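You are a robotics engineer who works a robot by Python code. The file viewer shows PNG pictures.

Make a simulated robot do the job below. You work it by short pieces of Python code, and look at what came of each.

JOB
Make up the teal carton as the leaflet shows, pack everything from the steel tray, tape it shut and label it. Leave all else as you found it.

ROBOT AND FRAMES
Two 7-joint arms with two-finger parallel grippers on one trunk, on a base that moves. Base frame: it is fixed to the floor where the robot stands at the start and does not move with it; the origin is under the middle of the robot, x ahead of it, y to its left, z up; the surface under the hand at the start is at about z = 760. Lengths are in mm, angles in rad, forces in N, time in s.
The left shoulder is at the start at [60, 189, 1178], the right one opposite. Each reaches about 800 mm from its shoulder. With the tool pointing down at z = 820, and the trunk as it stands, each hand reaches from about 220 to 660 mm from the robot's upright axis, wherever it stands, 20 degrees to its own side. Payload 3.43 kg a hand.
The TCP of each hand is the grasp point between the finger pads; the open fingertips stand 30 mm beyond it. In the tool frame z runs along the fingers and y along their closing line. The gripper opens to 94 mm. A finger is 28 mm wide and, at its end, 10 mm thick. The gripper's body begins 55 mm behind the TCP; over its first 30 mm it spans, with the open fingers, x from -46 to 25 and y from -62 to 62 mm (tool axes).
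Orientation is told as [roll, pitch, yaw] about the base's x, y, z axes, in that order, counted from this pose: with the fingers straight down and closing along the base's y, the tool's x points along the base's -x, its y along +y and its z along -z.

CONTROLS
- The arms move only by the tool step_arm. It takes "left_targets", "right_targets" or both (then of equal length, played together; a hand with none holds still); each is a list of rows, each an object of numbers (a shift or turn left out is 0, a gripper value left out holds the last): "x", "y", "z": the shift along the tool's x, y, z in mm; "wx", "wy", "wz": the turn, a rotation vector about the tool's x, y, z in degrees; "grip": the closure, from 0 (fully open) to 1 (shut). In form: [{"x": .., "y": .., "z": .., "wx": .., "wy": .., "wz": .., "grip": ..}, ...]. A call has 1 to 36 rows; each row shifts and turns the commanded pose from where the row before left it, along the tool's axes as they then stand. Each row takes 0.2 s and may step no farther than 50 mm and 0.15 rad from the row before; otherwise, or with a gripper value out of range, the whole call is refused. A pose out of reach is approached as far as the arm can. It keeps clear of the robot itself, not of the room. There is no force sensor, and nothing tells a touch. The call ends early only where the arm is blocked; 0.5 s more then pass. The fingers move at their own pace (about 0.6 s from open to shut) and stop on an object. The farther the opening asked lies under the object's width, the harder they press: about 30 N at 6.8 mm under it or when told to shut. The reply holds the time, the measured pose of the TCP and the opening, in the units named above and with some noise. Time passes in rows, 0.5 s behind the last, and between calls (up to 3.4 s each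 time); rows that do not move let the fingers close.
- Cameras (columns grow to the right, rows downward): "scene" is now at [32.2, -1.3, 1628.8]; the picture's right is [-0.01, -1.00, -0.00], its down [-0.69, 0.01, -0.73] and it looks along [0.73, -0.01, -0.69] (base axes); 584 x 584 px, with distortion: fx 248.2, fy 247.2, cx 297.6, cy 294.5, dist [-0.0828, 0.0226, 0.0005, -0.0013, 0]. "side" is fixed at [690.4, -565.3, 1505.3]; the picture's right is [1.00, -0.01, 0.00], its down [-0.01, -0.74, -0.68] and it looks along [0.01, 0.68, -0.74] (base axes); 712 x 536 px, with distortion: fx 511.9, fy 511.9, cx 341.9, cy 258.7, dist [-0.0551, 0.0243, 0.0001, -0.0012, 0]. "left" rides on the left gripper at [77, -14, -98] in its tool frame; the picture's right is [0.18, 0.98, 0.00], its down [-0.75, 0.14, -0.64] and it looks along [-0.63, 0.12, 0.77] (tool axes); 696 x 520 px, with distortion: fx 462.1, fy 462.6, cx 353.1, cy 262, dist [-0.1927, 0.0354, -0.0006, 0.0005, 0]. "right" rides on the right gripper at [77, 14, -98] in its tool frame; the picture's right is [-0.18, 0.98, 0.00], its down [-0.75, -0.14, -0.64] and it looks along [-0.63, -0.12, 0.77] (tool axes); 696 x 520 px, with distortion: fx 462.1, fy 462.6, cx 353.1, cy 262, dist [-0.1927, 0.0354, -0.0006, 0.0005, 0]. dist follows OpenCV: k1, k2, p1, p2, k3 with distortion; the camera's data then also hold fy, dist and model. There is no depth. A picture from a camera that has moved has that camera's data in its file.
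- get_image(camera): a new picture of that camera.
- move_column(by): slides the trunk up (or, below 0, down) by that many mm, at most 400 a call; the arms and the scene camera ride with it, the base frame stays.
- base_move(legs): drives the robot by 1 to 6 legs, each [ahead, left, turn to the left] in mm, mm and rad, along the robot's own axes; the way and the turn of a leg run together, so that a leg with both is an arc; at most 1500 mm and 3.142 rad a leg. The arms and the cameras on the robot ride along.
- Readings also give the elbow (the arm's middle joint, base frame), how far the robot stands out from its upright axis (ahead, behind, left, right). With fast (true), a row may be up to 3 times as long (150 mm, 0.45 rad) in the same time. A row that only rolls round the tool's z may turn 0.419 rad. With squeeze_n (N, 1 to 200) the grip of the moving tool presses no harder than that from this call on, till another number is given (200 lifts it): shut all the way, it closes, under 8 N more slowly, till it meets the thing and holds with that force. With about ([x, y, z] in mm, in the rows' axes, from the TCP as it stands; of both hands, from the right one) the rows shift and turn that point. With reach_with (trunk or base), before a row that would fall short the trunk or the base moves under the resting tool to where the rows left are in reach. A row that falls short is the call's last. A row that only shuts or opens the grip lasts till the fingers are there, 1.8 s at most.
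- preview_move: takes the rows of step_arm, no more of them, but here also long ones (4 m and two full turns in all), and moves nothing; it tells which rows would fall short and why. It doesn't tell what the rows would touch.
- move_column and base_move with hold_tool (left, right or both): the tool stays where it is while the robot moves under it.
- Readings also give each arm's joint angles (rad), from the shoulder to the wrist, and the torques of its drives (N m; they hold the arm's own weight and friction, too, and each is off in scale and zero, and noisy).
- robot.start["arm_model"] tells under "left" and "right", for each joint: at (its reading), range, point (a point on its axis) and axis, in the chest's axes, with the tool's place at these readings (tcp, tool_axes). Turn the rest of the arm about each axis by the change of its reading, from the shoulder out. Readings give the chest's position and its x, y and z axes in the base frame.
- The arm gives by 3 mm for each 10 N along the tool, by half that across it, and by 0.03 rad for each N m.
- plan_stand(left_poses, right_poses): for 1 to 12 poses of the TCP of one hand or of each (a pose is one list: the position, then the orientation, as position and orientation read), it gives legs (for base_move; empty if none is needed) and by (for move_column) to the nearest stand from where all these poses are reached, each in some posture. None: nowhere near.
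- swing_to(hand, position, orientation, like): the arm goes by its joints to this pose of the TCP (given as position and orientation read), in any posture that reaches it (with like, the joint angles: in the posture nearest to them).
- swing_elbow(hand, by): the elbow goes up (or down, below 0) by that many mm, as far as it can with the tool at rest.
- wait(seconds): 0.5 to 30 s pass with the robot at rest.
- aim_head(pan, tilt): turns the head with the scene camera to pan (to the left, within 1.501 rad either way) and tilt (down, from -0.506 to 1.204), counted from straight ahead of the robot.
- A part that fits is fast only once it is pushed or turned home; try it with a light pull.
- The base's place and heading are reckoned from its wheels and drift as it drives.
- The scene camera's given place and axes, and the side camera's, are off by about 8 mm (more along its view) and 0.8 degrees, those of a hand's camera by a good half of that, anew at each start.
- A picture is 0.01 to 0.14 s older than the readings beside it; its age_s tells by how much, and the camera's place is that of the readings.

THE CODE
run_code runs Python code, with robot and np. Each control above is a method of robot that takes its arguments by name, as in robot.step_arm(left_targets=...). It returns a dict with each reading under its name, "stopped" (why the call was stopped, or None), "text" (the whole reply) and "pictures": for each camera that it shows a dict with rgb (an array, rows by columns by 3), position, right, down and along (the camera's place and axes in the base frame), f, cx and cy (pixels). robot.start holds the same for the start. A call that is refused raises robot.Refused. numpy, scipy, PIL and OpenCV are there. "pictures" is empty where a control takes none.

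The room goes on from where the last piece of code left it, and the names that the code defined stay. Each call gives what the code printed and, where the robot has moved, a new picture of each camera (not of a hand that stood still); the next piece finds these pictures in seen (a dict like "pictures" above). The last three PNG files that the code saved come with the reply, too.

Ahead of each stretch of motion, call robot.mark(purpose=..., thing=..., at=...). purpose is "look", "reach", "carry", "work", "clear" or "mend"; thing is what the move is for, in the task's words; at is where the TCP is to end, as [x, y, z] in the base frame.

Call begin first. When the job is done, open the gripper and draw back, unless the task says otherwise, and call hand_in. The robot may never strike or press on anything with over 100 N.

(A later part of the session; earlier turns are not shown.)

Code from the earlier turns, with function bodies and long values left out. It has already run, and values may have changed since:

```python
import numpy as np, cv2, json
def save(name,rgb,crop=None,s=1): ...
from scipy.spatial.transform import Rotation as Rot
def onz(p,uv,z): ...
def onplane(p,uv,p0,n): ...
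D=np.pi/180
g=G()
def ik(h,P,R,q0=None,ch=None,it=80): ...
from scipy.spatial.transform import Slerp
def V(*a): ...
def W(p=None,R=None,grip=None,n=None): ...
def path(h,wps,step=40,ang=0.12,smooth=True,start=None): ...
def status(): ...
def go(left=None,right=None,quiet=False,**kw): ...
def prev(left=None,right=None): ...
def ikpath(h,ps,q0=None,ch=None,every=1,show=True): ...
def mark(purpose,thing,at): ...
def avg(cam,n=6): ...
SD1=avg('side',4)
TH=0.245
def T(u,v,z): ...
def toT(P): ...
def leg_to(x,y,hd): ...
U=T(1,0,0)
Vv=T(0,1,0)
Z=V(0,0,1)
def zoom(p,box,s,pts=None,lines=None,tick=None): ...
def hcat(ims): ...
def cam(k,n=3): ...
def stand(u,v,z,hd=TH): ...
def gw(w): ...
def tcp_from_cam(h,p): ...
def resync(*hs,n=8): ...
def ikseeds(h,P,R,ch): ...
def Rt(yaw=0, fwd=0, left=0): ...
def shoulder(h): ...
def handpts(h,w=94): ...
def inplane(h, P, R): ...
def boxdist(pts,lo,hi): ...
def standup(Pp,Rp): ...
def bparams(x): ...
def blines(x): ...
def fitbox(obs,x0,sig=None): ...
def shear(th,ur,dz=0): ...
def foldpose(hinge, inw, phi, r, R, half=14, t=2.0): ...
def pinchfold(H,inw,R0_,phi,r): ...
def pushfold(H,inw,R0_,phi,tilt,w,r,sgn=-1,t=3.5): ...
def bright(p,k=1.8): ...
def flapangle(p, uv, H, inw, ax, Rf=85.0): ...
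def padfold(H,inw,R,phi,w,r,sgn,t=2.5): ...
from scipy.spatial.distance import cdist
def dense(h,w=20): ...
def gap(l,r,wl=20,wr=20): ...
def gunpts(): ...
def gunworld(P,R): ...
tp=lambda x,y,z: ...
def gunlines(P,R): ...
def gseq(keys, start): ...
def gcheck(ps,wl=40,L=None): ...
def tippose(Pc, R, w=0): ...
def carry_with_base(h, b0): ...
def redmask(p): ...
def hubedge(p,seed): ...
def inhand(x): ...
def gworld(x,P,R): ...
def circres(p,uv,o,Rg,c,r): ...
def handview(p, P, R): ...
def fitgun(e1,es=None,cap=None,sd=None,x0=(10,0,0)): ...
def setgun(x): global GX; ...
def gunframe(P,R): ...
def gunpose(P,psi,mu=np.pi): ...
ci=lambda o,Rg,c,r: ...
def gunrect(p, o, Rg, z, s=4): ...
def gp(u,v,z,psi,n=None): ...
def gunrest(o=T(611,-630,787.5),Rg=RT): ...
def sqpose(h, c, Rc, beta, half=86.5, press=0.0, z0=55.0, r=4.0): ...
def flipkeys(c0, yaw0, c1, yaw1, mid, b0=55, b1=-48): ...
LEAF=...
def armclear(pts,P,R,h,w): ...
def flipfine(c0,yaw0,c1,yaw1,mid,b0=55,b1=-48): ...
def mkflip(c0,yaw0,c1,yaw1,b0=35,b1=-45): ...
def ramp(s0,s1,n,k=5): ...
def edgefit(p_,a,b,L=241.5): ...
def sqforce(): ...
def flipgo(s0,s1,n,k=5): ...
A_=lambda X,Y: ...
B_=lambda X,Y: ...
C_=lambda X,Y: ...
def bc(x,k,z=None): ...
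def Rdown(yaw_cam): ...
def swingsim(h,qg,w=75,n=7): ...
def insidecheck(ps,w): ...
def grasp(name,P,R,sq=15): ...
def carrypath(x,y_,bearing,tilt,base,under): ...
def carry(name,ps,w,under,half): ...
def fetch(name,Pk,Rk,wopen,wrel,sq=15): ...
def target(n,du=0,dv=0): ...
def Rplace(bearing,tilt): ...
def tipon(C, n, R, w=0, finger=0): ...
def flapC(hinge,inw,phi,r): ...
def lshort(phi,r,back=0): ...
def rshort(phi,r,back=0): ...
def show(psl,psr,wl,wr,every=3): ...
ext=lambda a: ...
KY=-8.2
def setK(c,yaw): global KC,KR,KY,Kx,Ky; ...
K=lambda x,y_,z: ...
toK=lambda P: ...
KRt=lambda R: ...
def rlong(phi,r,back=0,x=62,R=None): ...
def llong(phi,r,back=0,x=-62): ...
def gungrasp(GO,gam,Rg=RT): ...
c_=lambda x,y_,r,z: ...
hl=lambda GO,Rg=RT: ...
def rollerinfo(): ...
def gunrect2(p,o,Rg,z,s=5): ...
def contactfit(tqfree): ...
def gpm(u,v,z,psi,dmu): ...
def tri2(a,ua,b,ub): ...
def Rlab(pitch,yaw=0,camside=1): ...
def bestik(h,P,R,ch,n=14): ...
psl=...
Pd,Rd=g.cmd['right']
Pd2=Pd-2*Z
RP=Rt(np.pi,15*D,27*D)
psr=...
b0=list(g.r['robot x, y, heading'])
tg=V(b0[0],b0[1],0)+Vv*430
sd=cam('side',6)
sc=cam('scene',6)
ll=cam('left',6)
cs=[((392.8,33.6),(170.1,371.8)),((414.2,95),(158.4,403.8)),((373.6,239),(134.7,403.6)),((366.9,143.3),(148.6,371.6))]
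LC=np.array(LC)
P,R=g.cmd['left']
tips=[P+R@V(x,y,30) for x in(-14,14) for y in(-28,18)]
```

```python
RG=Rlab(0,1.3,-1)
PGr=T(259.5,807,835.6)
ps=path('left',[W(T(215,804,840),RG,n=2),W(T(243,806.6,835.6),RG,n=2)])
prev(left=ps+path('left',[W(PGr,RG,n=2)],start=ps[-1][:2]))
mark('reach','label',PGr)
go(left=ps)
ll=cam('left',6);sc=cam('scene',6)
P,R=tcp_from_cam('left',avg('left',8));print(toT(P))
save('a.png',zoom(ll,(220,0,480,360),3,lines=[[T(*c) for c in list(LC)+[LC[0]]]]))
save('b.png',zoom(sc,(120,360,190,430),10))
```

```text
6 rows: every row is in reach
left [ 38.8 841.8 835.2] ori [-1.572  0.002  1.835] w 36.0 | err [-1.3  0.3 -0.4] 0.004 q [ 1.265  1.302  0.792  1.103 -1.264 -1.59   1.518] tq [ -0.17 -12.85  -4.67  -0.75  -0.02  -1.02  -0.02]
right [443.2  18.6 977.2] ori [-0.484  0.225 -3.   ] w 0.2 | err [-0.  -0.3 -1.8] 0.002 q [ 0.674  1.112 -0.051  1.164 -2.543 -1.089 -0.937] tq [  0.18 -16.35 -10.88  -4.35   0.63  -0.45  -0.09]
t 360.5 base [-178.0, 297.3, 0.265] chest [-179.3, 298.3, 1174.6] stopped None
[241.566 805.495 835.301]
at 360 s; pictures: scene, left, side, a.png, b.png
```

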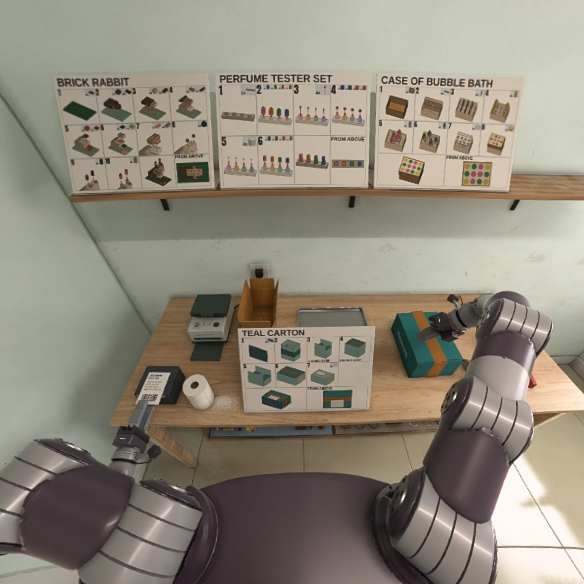

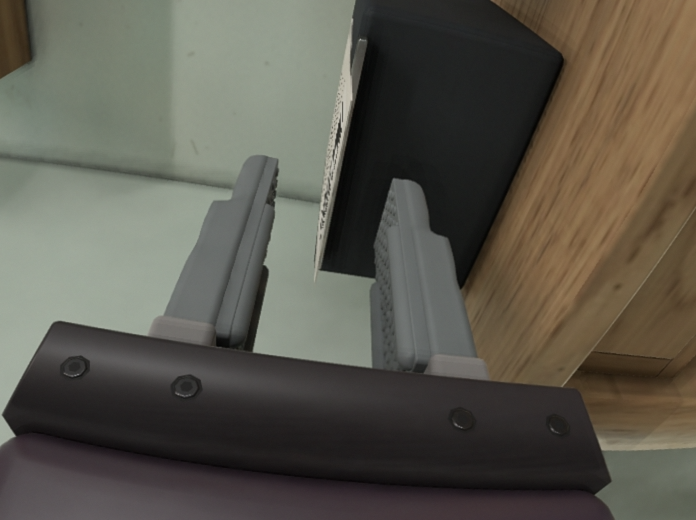

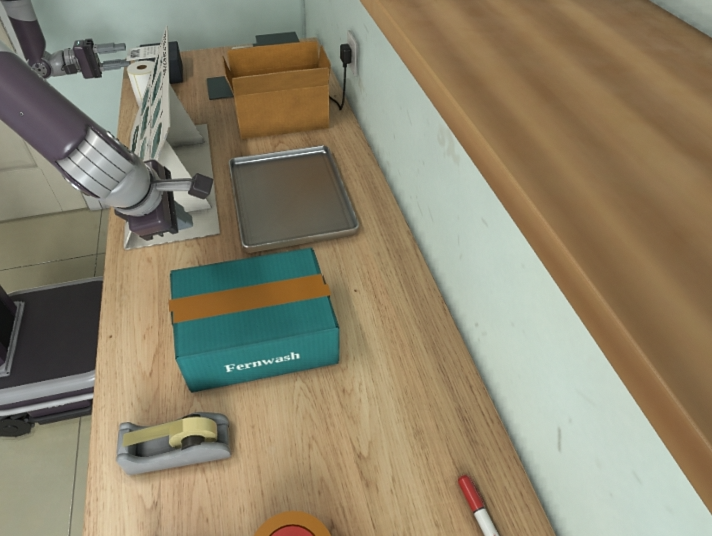

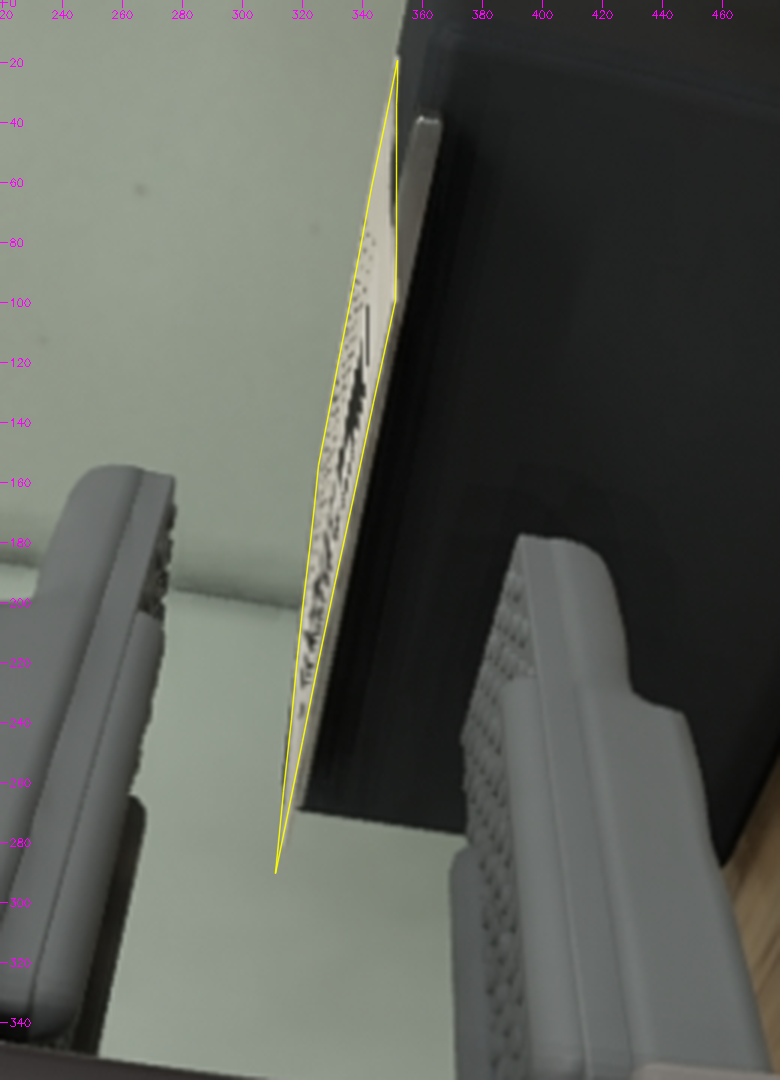

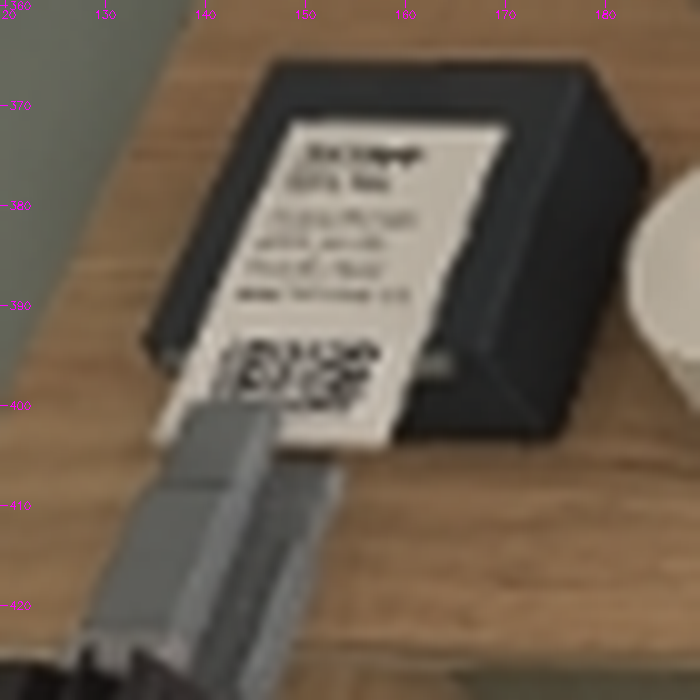

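```python
P0,R0_=g.cmd['left'];PGr=P0+U*19+Vv*1.0+Z*0.2
mark('reach','label',PGr)
go(left=path('left',[W(PGr,RG,n=2)])+[(PGr,RG,1.0)])
Lg0=cam('left',6);PLg=tcp_from_cam('left',avg('left',8))
save('b.png',zoom(Lg0,(220,0,480,360),3))
if g.r['left_grip_width']<3:
    ps=path('left',[W(PGr-U*5+Z*3,RG,n=2),W(PGr-U*20+Z*18,RG,n=3),W(PGr-U*35+Z*55,RG,n=3)])
    mark('carry','label',ps[-1][0])
    go(left=ps)
ll=cam('left',6);sc=cam('scene',6);sd=cam('side',6)
save('a.png',hcat([zoom(sc,(90,350,190,450),7),zoom(sd,(90,10,190,110),7)]))
```

```text
left [ 56.4 847.2 837. ] ori [-1.57   0.     1.836] w 0.3 | err [-1.9  0.2  1.2] 0.003 q [ 1.204  1.3    0.78   1.098 -1.201 -1.583  1.538] tq [ -0.8  -12.82  -5.31  -0.91  -0.06  -1.15   0.08]
right [443.1  18.4 977.3] ori [-0.484  0.225 -3.   ] w 0.2 | err [-0.1 -0.5 -1.7] 0.002 q [ 0.674  1.112 -0.051  1.164 -2.543 -1.089 -0.937] tq [  0.1  -16.   -10.91  -4.26   0.58  -0.39  -0.05]
t 361.9 base [-178.0, 297.4, 0.265] chest [-179.4, 298.2, 1174.6] stopped None
left [ 23.6 840.2 891.6] ori [-1.568  0.     1.838] w 0.3 | err [-0.7  1.7  0.8] 0.003 q [ 1.316  1.063  0.855  1.302 -1.312 -1.588  1.497] tq [ -0.24 -11.62  -5.58  -1.11  -0.19  -1.12   0.07]
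right [443.   18.2 977.2] ori [-0.485  0.222 -2.999] w 0.2 | err [-0.2 -0.7 -1.8] 0.001 q [ 0.674  1.112 -0.052  1.162 -2.543 -1.089 -0.937] tq [  0.01 -15.76 -11.27  -4.77   0.59  -0.51  -0.03]
t 363.8 base [-178.0, 297.3, 0.265] chest [-179.7, 297.9, 1174.5] stopped None
at 364 s; pictures: scene, left, side, b.png, a.png
```

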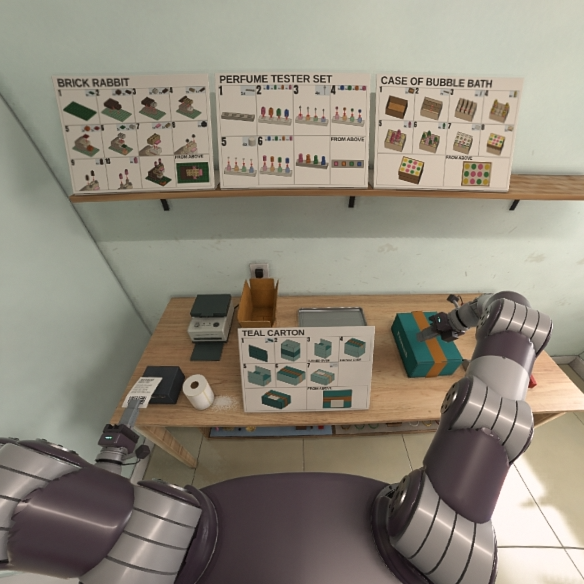

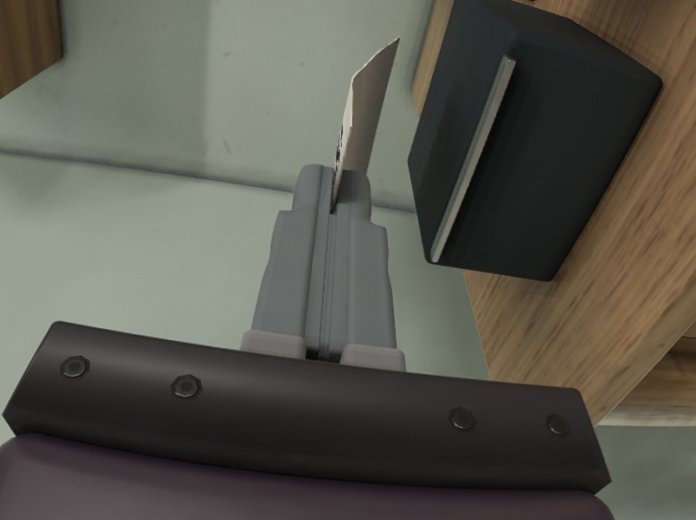

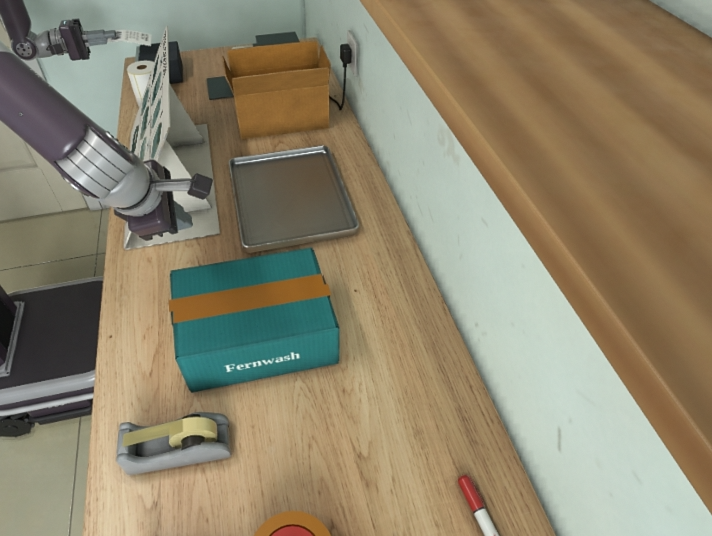

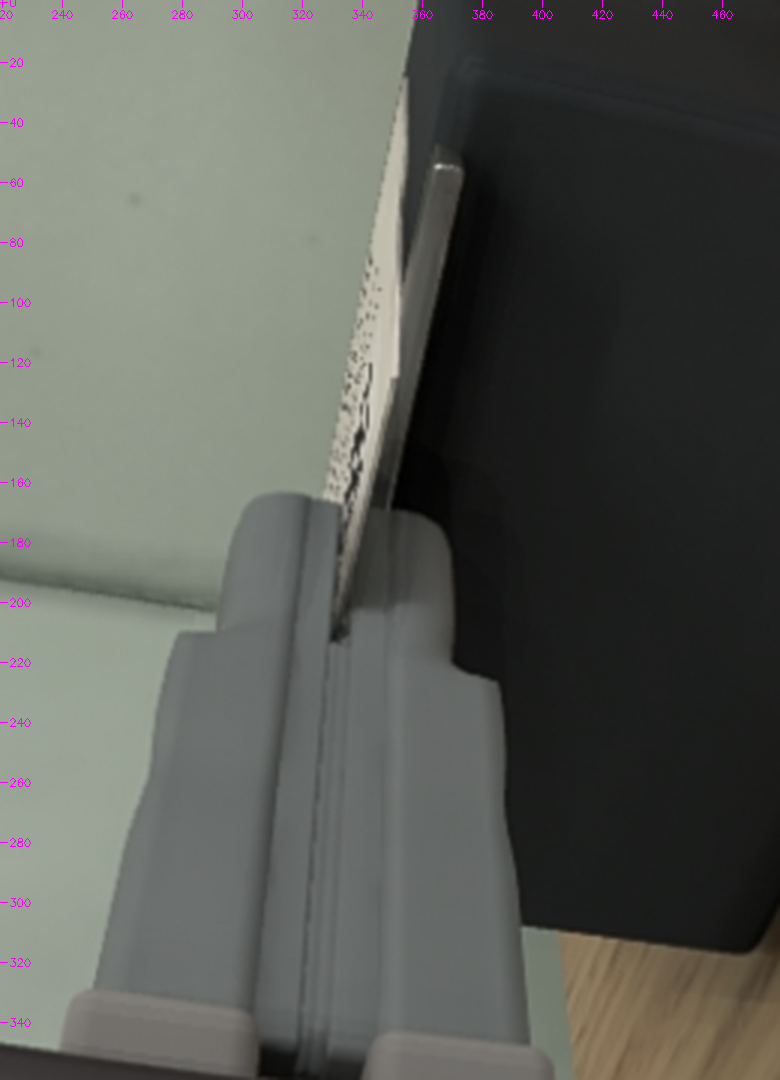

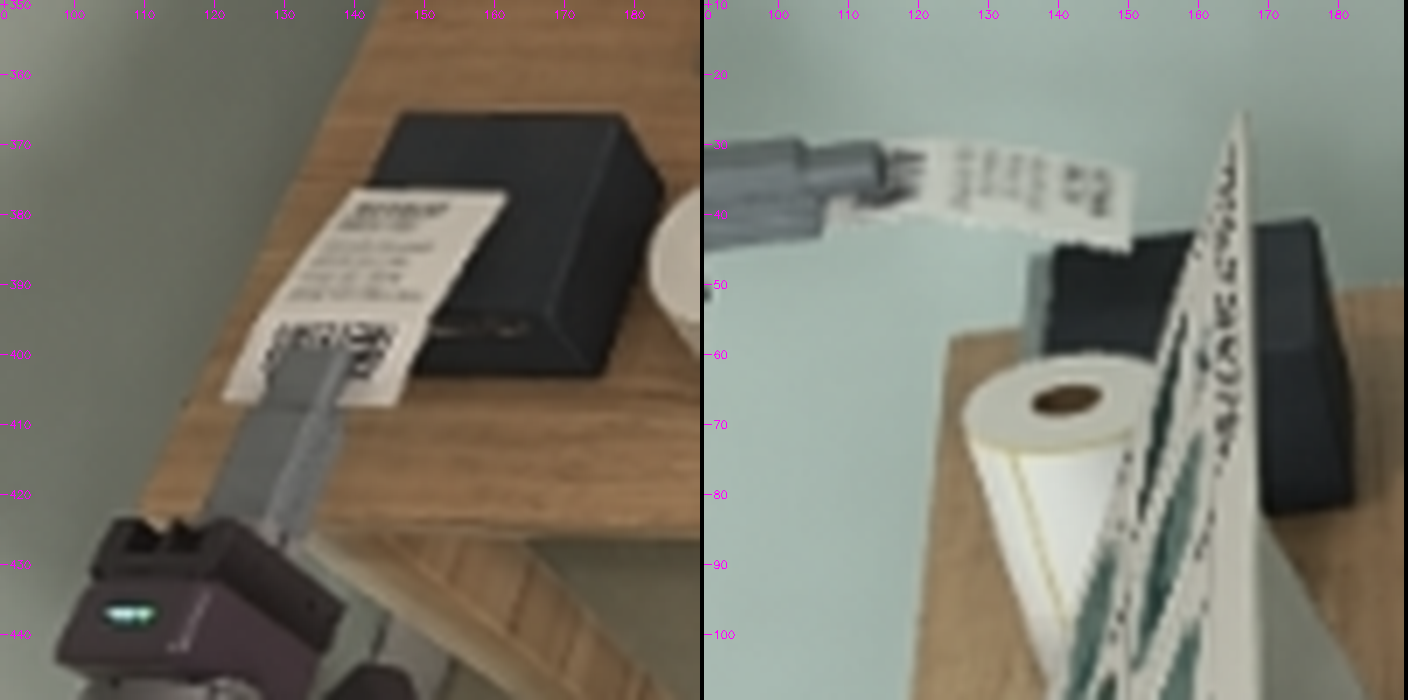

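```python
Lab1,SClab1=ll,sc
P,R=tcp_from_cam('left',avg('left',8));PL1=(P,R)
save('a.png',hcat([zoom(ll,(310,20,420,230),5),zoom(sc,(115,370,170,415),20)]))
def intool(pT,P,R): return (R.T@(T(*pT)-P)).round(1)
off=np.array([0.7,0.5])
for nm,a,b in[('near right',(353.2,78),(146.2,407.3)),('far right',(399.7,37),(162,377))]:
    p,e=tri2(ll,a,sc,np.array(b)-off);print(nm,p,e,intool(p,P,R))
for nm,b in[('near left',(121.2,406.6)),('near right',(146.2,407.3))]:
    print(nm,intool(toT(onz(sc,np.array(b)-off,P[2])),P,R))
P,R=PLg
for uv in[(351.8,125),(354.5,24),(332,210)]:
    print('at grip',uv,(R.T@(onplane(Lg0,uv,P,R[:,1])-P)).round(1))
print([intool(c,P,R) for c in LC])
```

```text
near right [234.3 761.8 895.5] 8.8 [46.1 -3.1  7.5]
far right [345.7 771.9 870.1] 0.7 [ 38.6  21.8 119.2]
near left [-37.1  -0.   10.1]
near right [39.3 -0.1  8.5]
at grip (351.8, 125) [41.7 -0.  -0.2]
at grip (354.5, 24) [ 43.5   0.  104.3]
at grip (332, 210) [11.7  0.   8.9]
[array([ 39.7,   0.8, 120.7]), array([39.3,  1.7,  6.8]), array([-36.2,   0.7,   6.6]), array([-36.9,   0.2, 121. ])]
at 364 s; pictures: a.png
```

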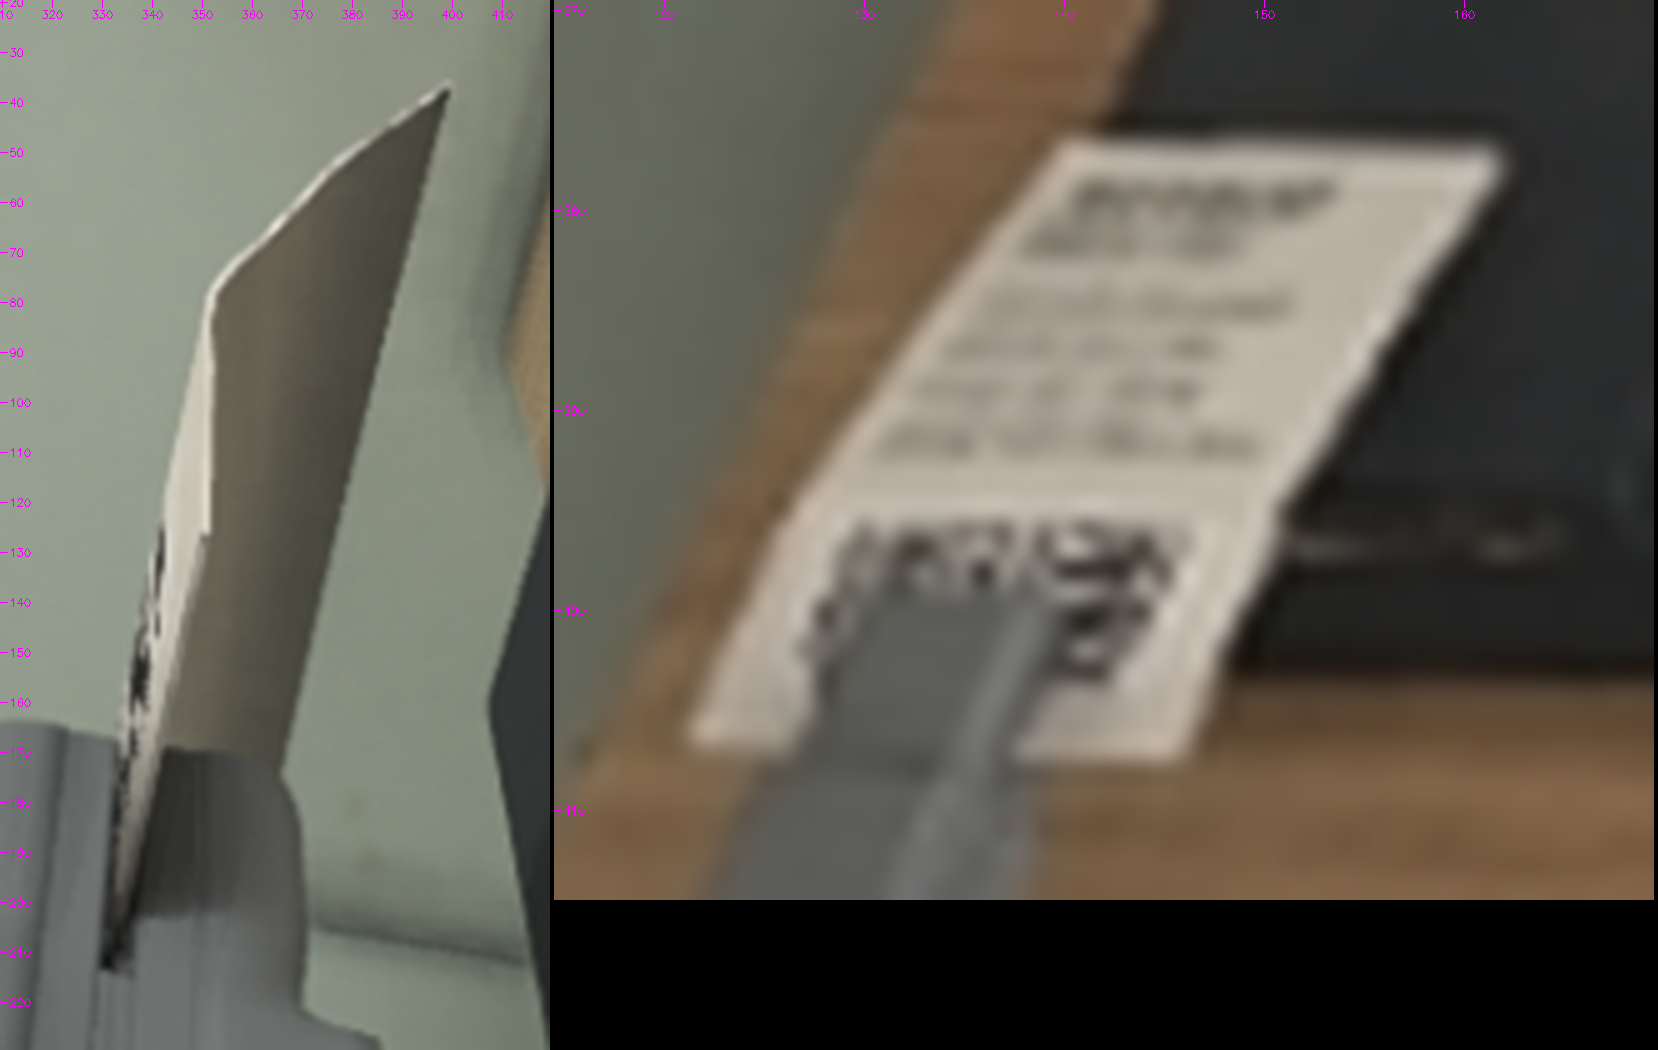

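```python
def labelpts(P,R): return np.array([P+R@V(x,0,z)-Z*22*max(0,(z-35)/87)**1.6 for x in(-37,1,39) for z in(9,40,70,100,122)])
pl,Rl=g.cmd['left']
RC=Rlab(14,0,-1)
psl=path('left',[W(T(245,775,985),Rlab(5,1,-1),n=3),W(T(345,640,1125),RC,n=6)])
o=ikpath('left',psl,every=2)
print([round(cdist(labelpts(x[0],x[1]),LEAF).min()) for x in psl],[round(armclear(oo[3],x[0],x[1],'left',0)) for oo,x in zip(o,psl)])
print(toT(labelpts(*psl[-1][:2])[-1]));prev(left=psl)
ch=stand(-25,-190,1175)
q=o[-1][0]
for P_,R_ in[(T(423,117,1125),RC),(T(440,-30,1050),RC),(T(450,-135,950),Rlab(18,0,-1)),(T(455,-135,893),Rlab(20,0,-1))]:
    q,e,a,pts=ik('left',P_,R_,q,ch);print('L',toT(P_),q.round(2),round(e,1),'elb',toT(pts[3]).round(),'wr',toT(pts[5]).round(),round(armclear(pts,P_,R_,'left',0)))
q=None
for P_,R_ in[(T(505,-590,978),RP),(T(560,-300,960),Rt(np.pi,8*D,27*D)),(T(555,-150,893),Rt(np.pi,8*D,27*D)),(T(470,-150,893),Rt(np.pi,0,27*D)),(T(640,-220,930),Rt(np.pi,0,27*D)),(T(640,-220,930),Rt(np.pi,-10*D,35*D))]:
    q,e,a,pts=ik('right',P_,R_,q,ch);print('R',toT(P_),q.round(2),round(e,1),'elb',toT(pts[3]).round(),'wr',toT(pts[5]).round())
```

```text
0 [ 30. 831. 924.] [ 1.29   0.909  0.89   1.434 -1.286 -1.567  1.483] 0.0 0.0 elbow [-168.  767. 1203.]
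2 [ 50. 811. 985.] [ 1.213  0.618  0.918  1.689 -1.208 -1.513  1.493] 0.0 0.0 elbow [-149.  746. 1275.]
4 [  80.  784. 1038.] [ 1.074  0.368  0.897  1.914 -1.077 -1.449  1.536] 0.0 0.0 elbow [-122.  709. 1338.]
6 [ 124.  748. 1085.] [ 0.843  0.151  0.827  2.101 -0.866 -1.338  1.619] 0.0 0.0 elbow [ -94.  652. 1392.]
8 [ 179.  705. 1125.] [ 0.528  0.003  0.717  2.194 -0.59  -1.134  1.701] 0.0 0.0 elbow [ -80.  589. 1430.]
[262, 239, 217, 194, 170, 145, 122, 103, 93] [310, 291, 273, 254, 234, 210, 186, 164, 145]
[ 463.376  601.    1073.486]
9 rows: every row is in reach
L [ 423.  117. 1125.] [ 0.56  0.    0.72  2.2  -0.6  -1.14  1.7 ] 0.0 elb [ 145.   68. 1431.] wr [ 224.  117. 1175.] 98
L [ 440.  -30. 1050.] [-0.14  0.17  0.94  2.07  0.14 -1.36  1.58] 0.1 elb [ 217.  -27. 1371.] wr [ 241.  -30. 1100.] 103
L [ 450. -135.  950.] [-0.54  0.55  0.97  1.7   0.53 -1.32  1.61] 0.0 elb [ 241. -127. 1286.] wr [ 255. -135. 1013.] 185
L [ 455. -135.  893.] [-0.53  0.74  0.98  1.53  0.51 -1.31  1.63] 0.0 elb [ 257. -132. 1236.] wr [ 262. -135.  963.] 182
R [ 505. -590.  978.] [ 0.62  1.04 -0.01  1.27 -2.5  -1.   -0.96] 0.0 elb [ 269. -549. 1309.] wr [ 452. -680. 1154.]
R [ 560. -300.  960.] [ 0.03  1.01  0.01  1.37 -2.42 -0.75 -0.53] 0.0 elb [ 321. -386. 1314.] wr [ 531. -392. 1141.]
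R [ 555. -150.  893.] [-0.27  1.2   0.01  1.22 -2.34 -0.58 -0.35] 0.1 elb [ 331. -296. 1256.] wr [ 526. -242. 1074.]
R [ 470. -150.  893.] [-0.3   1.02  0.11  1.49 -2.21 -0.57 -0.52] 0.0 elb [ 314. -291. 1294.] wr [ 470. -243. 1076.]
R [ 640. -220.  930.] [-0.11  1.54 -0.14  0.51 -2.65 -1.2  -0.06] 19.2 elb [ 353. -344. 1173.] wr [ 617. -315. 1115.]
R [ 640. -220.  930.] [-0.07  1.56 -0.14  0.51 -2.54 -1.37 -0.15] 49.8 elb [ 354. -357. 1166.] wr [ 618. -340. 1103.]
at 364 s; pictures: scene, side
```

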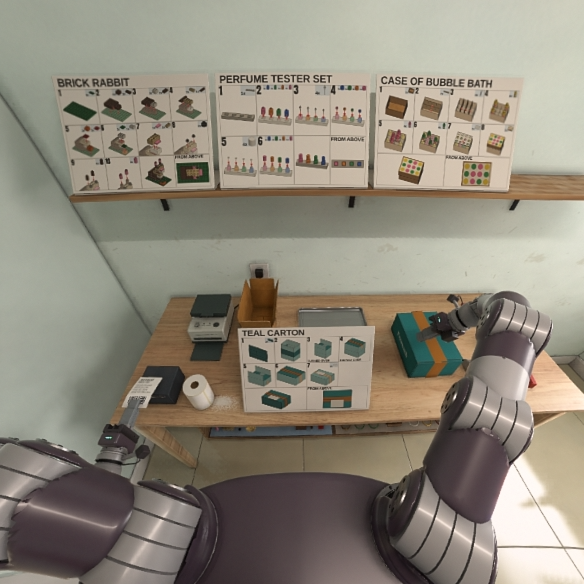

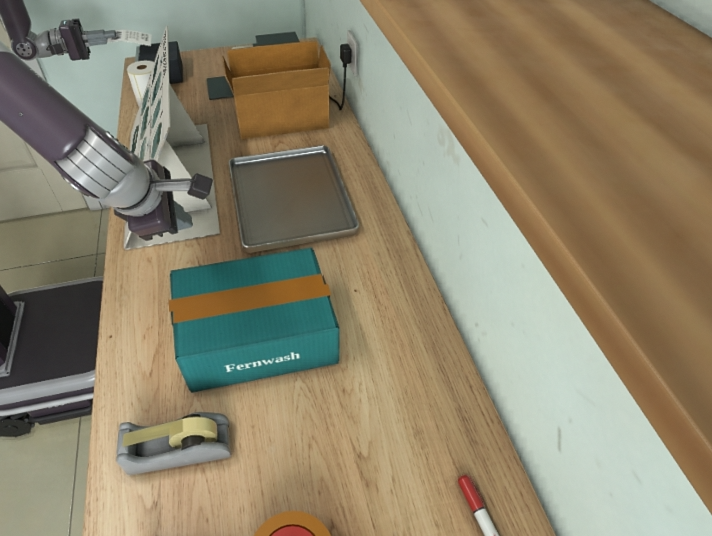

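```python
mark('carry','label',T(455,-135,893))
go(left=psl,quiet=True)
tg=T(0,-205,0)
g.r=robot.base_move(legs=[leg_to(tg[0],tg[1],TH)]);print(g.r['stopped'])
resync('left','right');status()
b=g.r['robot x, y, heading'];print(toT(V(b[0],b[1],0)),toT(g.cmd['left'][0]),toT(g.cmd['right'][0]))
sd=cam('side',6);sc=cam('scene',6);ll=cam('left',4);rr=cam('right',4)
box=[[K(-121,85,865),K(121,85,865),K(121,-85,865),K(-121,-85,865),K(-121,85,865)]]
save('a.png',zoom(sc,(200,280,380,430),6,lines=box))
```

```text
None
left [ 418.3  196.7 1126.5] ori [-1.327  0.     1.803] w 0.3 | err [-1.   1.3 -0.1] 0.002 q [ 0.536  0.002  0.698  2.218 -0.599 -1.14   1.702] tq [-0.23 -7.02 -7.33 -2.66  0.05 -1.04  0.04]
right [ 674.8 -492.7  976.2] ori [-0.485  0.223 -3.012] w 0.2 | err [-0.7 -0.6 -1.8] 0.003 q [ 0.674  1.112 -0.052  1.164 -2.543 -1.089 -0.937] tq [ -0.02 -16.56 -10.91  -4.2    0.66  -0.46  -0.11]
t 369.6 base [56.9, -206.5, 0.255] chest [55.8, -204.8, 1174.3] stopped None
[   5.113 -214.135    0.   ] [ 454.125   87.829 1126.628] [ 535.939 -641.243  978.002]
at 370 s; pictures: scene, right, left, side, a.png
```

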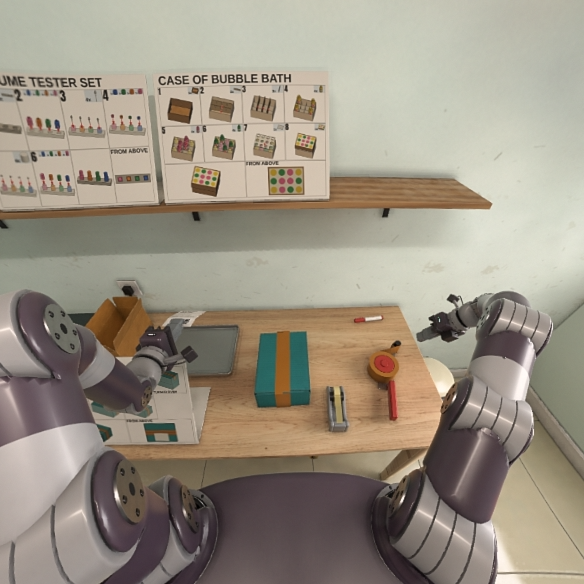

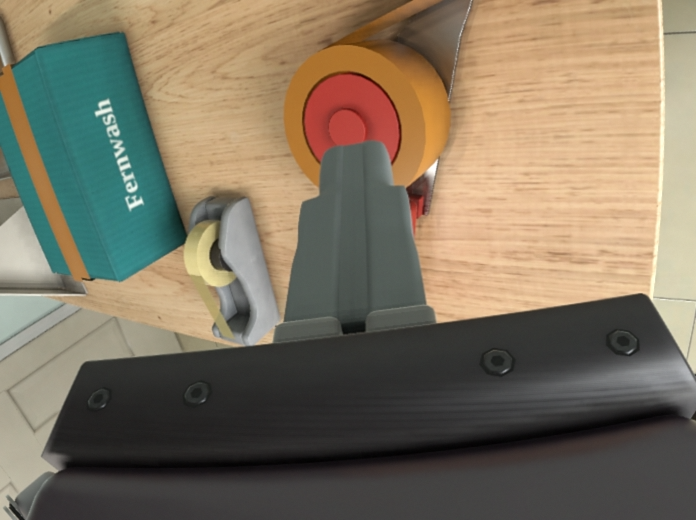

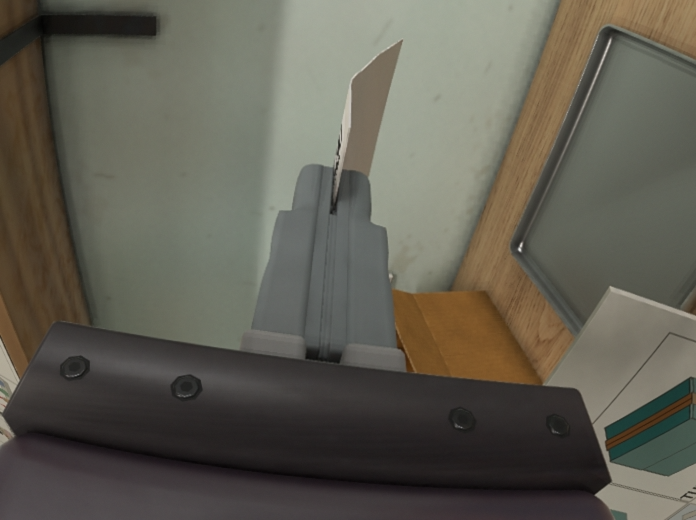

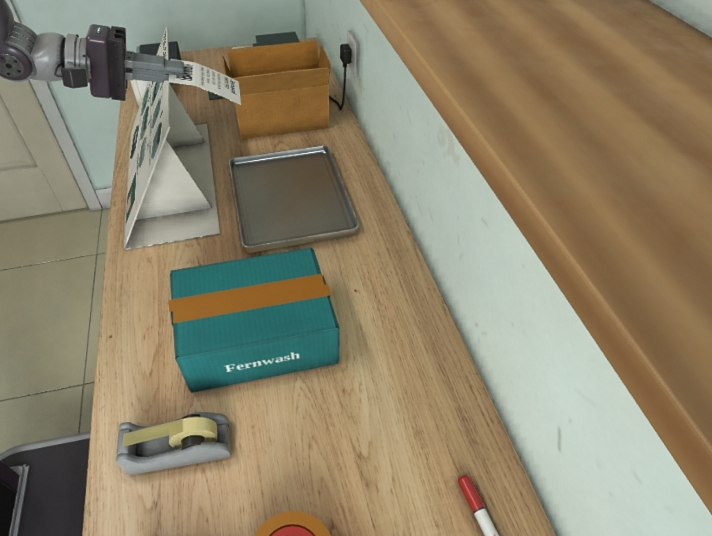

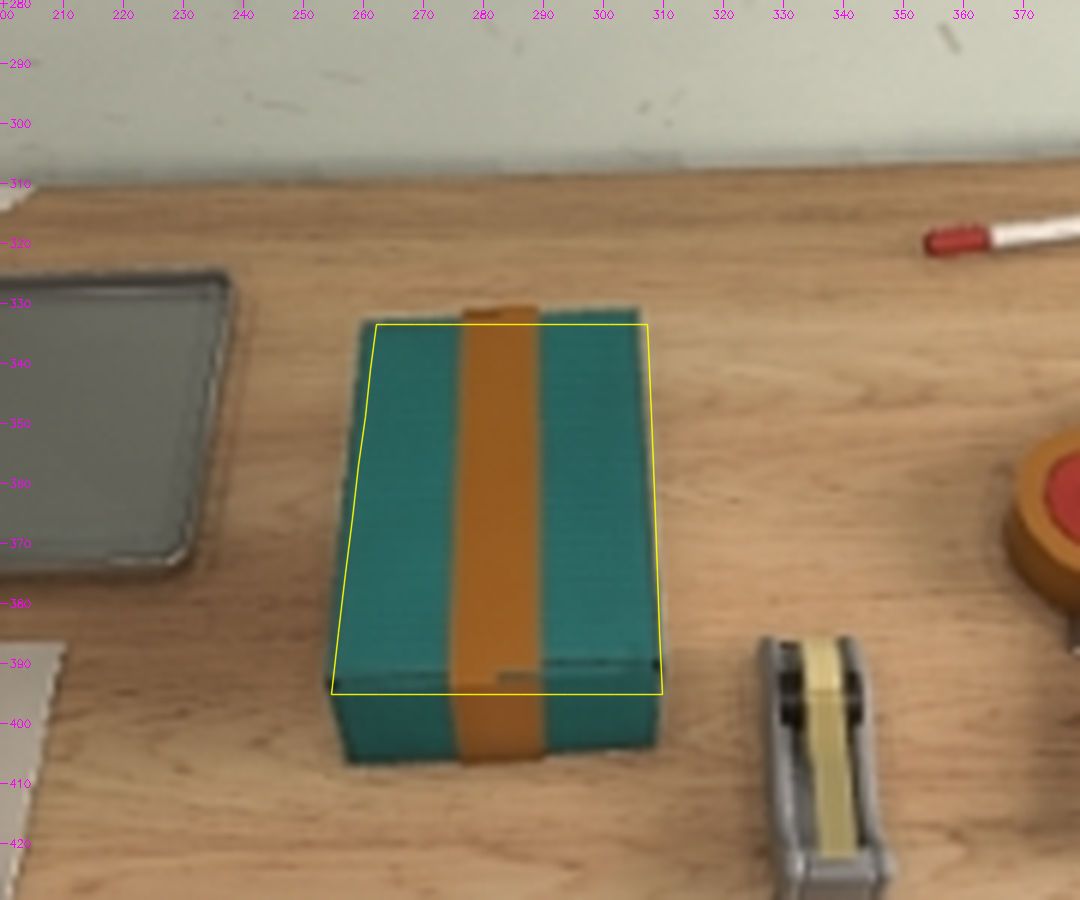

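```python
cs=[(259.8,333.0),(306,330.8),(310,391.2),(253.8,394.4)]
Cs=np.array([toT(onz(sc,uv,865)) for uv in cs]);print(Cs.round(1),Cs.mean(0))
for a,b in[(3,0),(2,1),(0,1),(3,2)]:
    d=Cs[b]-Cs[a];print(np.linalg.norm(d).round(1),np.degrees(np.arctan2(d[1],d[0])).round(2))
for uv in[(276.3,335),(289.3,334),(274.3,389),(289.8,388)]: print('tape',toT(onz(sc,uv,866)).round(1))
for uv in[(37,46),(122,32),(118,281),(186,240)]: print('rcam',toT(onz(rr,uv,865 if uv[0] in(37,118) else 760)).round(1))
for uv in[(170,270),(311.5,247),(338.5,327.5),(175,358.5)]: print('side',toT(onz(sd,uv,865)).round(1))
P,R=g.cmd['left']
tips=[P+R@V(x,y,30) for x in(-14,14) for y in(-10,10)]
save('a.png',hcat([zoom(sd,(120,40,260,120),6,pts=tips),zoom(sc,(150,295,220,345),9.6,pts=tips)]))
```

```text
[[ 642.3  -85.4  865. ]
 [ 650.3 -260.   865. ]
 [ 408.1 -262.6  865. ]
 [ 400.   -88.7  865. ]] [ 525.191 -174.177  865.   ]
242.3 0.78
242.2 0.61
174.9 -87.37
174.2 -87.34
tape [ 631.1 -148.2  866. ]
tape [ 635.2 -196.7  866. ]
tape [ 416.8 -151.2  866. ]
tape [ 419.5 -199.7  866. ]
rcam [ 653.4 -269.2  865. ]
rcam [ 653.7 -254.3  760. ]
rcam [ 413.5 -262.3  865. ]
rcam [ 410.5 -254.3  760. ]
side [399.3 -94.5 865. ]
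side [639.  -97.5 865. ]
side [ 644.7 -272.   865. ]
side [ 402.6 -269.7  865. ]
at 370 s; pictures: a.png
```

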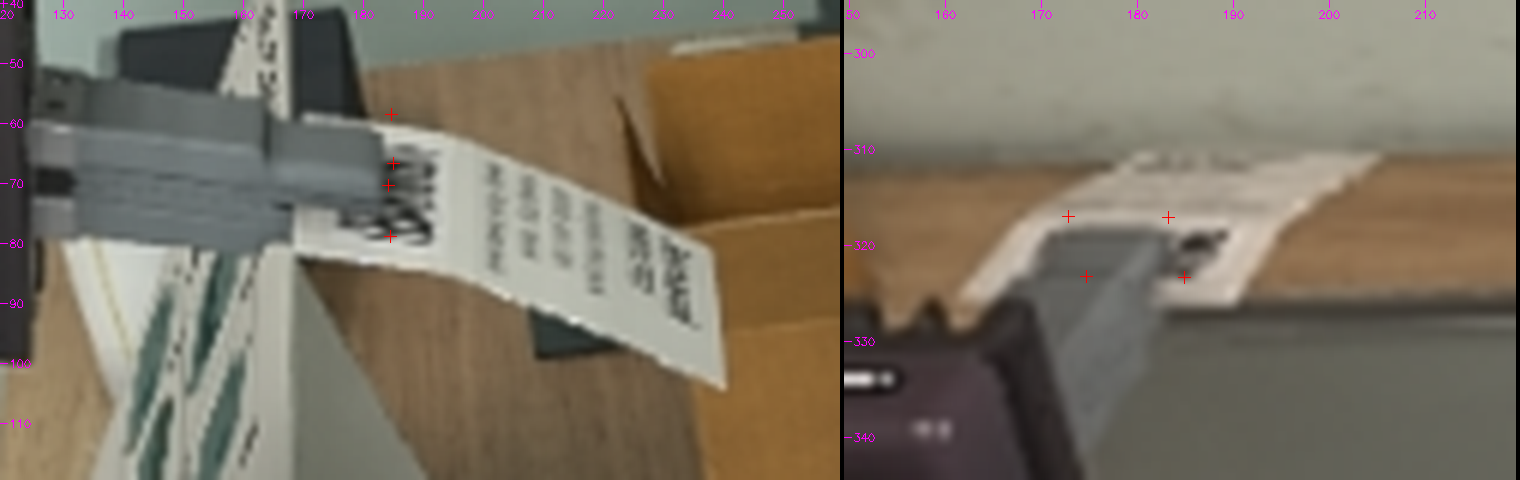

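```python
setK((526.5,-175),0.7)
RLb=Rlab(25,KY,-1);vL=43.5+1.0   # the label's centre lies 1 mm to the right of the TCP
PH=K(57-99.4,vL,865+68.4+22)
pl,Rl=g.cmd['left'];S=Slerp([0,1],Rot.from_matrix([Rl,RLb]))
psl=path('left',[W(T(468,-45,1090),S(0.4).as_matrix(),n=4),W(PH+Z*35+Vv*8,S(0.9).as_matrix(),n=4),W(PH,RLb,n=3)])
RP2=KRt(Rt(np.pi,5*D,27*D));PRl=T(615,-265,935)
psr=path('right',[W(PRl,RP2,n=11)])
o=ikpath('left',psl,every=5);print([round(armclear(oo[3],x[0],x[1],'left',0)) for oo,x in zip(o,psl)],[round(cdist(labelpts(x[0],x[1]),LEAF).min()) for x in psl])
o=ikpath('right',psr,every=5);print([round(gap(a,b,0,0)) for a,b in zip(psl,psr)])
prev(left=psl,right=psr)
```

```text
0 [ 432.  159. 1123.] [ 0.352 -0.03   0.718  2.251 -0.399 -1.12   1.652] 0.0 0.0 elbow [ 167.   62. 1434.]
5 [ 486.   25. 1041.] [-0.316  0.204  0.818  2.062  0.319 -1.147  1.553] 0.0 0.0 elbow [ 251.  -19. 1383.]
10 [501. -10. 955.] [-0.445  0.492  0.869  1.823  0.441 -1.173  1.592] 0.0 0.0 elbow [ 299.  -53. 1314.]
[93, 96, 106, 120, 135, 154, 168, 177, 181, 183, 185] [117, 121, 130, 142, 155, 170, 187, 198, 204, 208, 210]
0 [ 674. -457.  974.] [ 0.611  1.076 -0.031  1.225 -2.525 -1.034 -0.914] 0.0 0.0 elbow [ 435. -477. 1299.]
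5 [ 668. -283.  955.] [ 0.266  1.016  0.02   1.355 -2.449 -0.838 -0.722] 0.0 0.0 elbow [ 449. -377. 1309.]
10 [ 661. -108.  935.] [-0.073  1.2   -0.054  1.128 -2.505 -0.844 -0.338] 0.0 0.0 elbow [ 451. -275. 1266.]
[557, 491, 429, 372, 317, 263, 216, 182, 163, 149, 123]
11 rows: every row is in reach
at 370 s; pictures: scene, side
```

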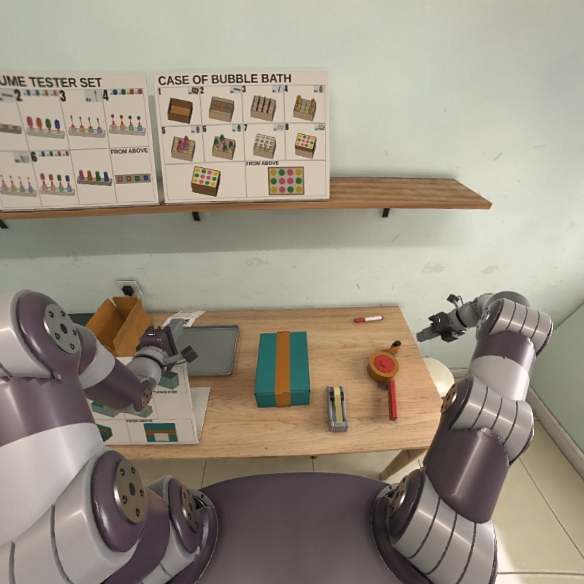

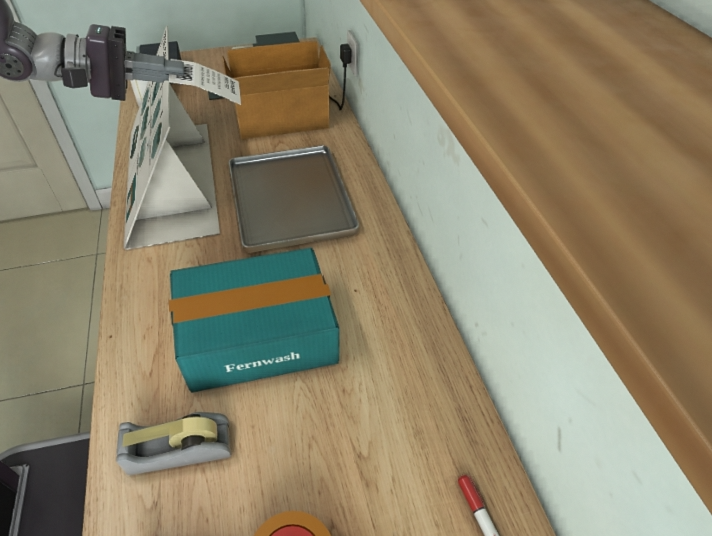

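```python
mark('carry','label',PH)
go(left=psl,right=psr)
sd=cam('side',6);sc=cam('scene',6);ll=cam('left',6);rr=cam('right',6)
tgt=[[K(-57,5.5,865),K(57,5.5,865),K(57,81.5,865),K(-57,81.5,865),K(-57,5.5,865)]]
box=[[K(-124,87,865),K(118,87,865),K(124,-87,865),K(-118,-87,865),K(-124,87,865)]]
save('a.png',zoom(rr,(0,0,696,400),2,lines=tgt+box))
save('b.png',zoom(ll,(250,0,696,400),2.2,lines=tgt+box))
save('c.png',hcat([zoom(sc,(235,315,325,415),8,lines=tgt),zoom(sd,(150,180,350,380),4)]))
```

```text
left [500.2  -8.9 955.4] ori [-1.139 -0.003  1.826] w 0.3 | err [-0.7  0.9  0. ] 0.006 q [-0.443  0.487  0.883  1.82   0.436 -1.185  1.593] tq [ -0.28 -10.96  -7.18  -1.51  -0.04  -0.96   0.01]
right [ 659.3 -108.6  933.2] ori [-0.473  0.08  -2.927] w 0.2 | err [-1.6 -0.7 -1.8] 0.004 q [-0.073  1.169 -0.007  1.124 -2.492 -0.829 -0.351] tq [  0.05 -16.48 -11.29  -4.32   0.6   -0.17  -0.06]
t 372.7 base [56.9, -206.5, 0.255] chest [55.5, -203.5, 1175.0] stopped None
at 373 s; pictures: scene, right, left, side, a.png, b.png, c.png
```

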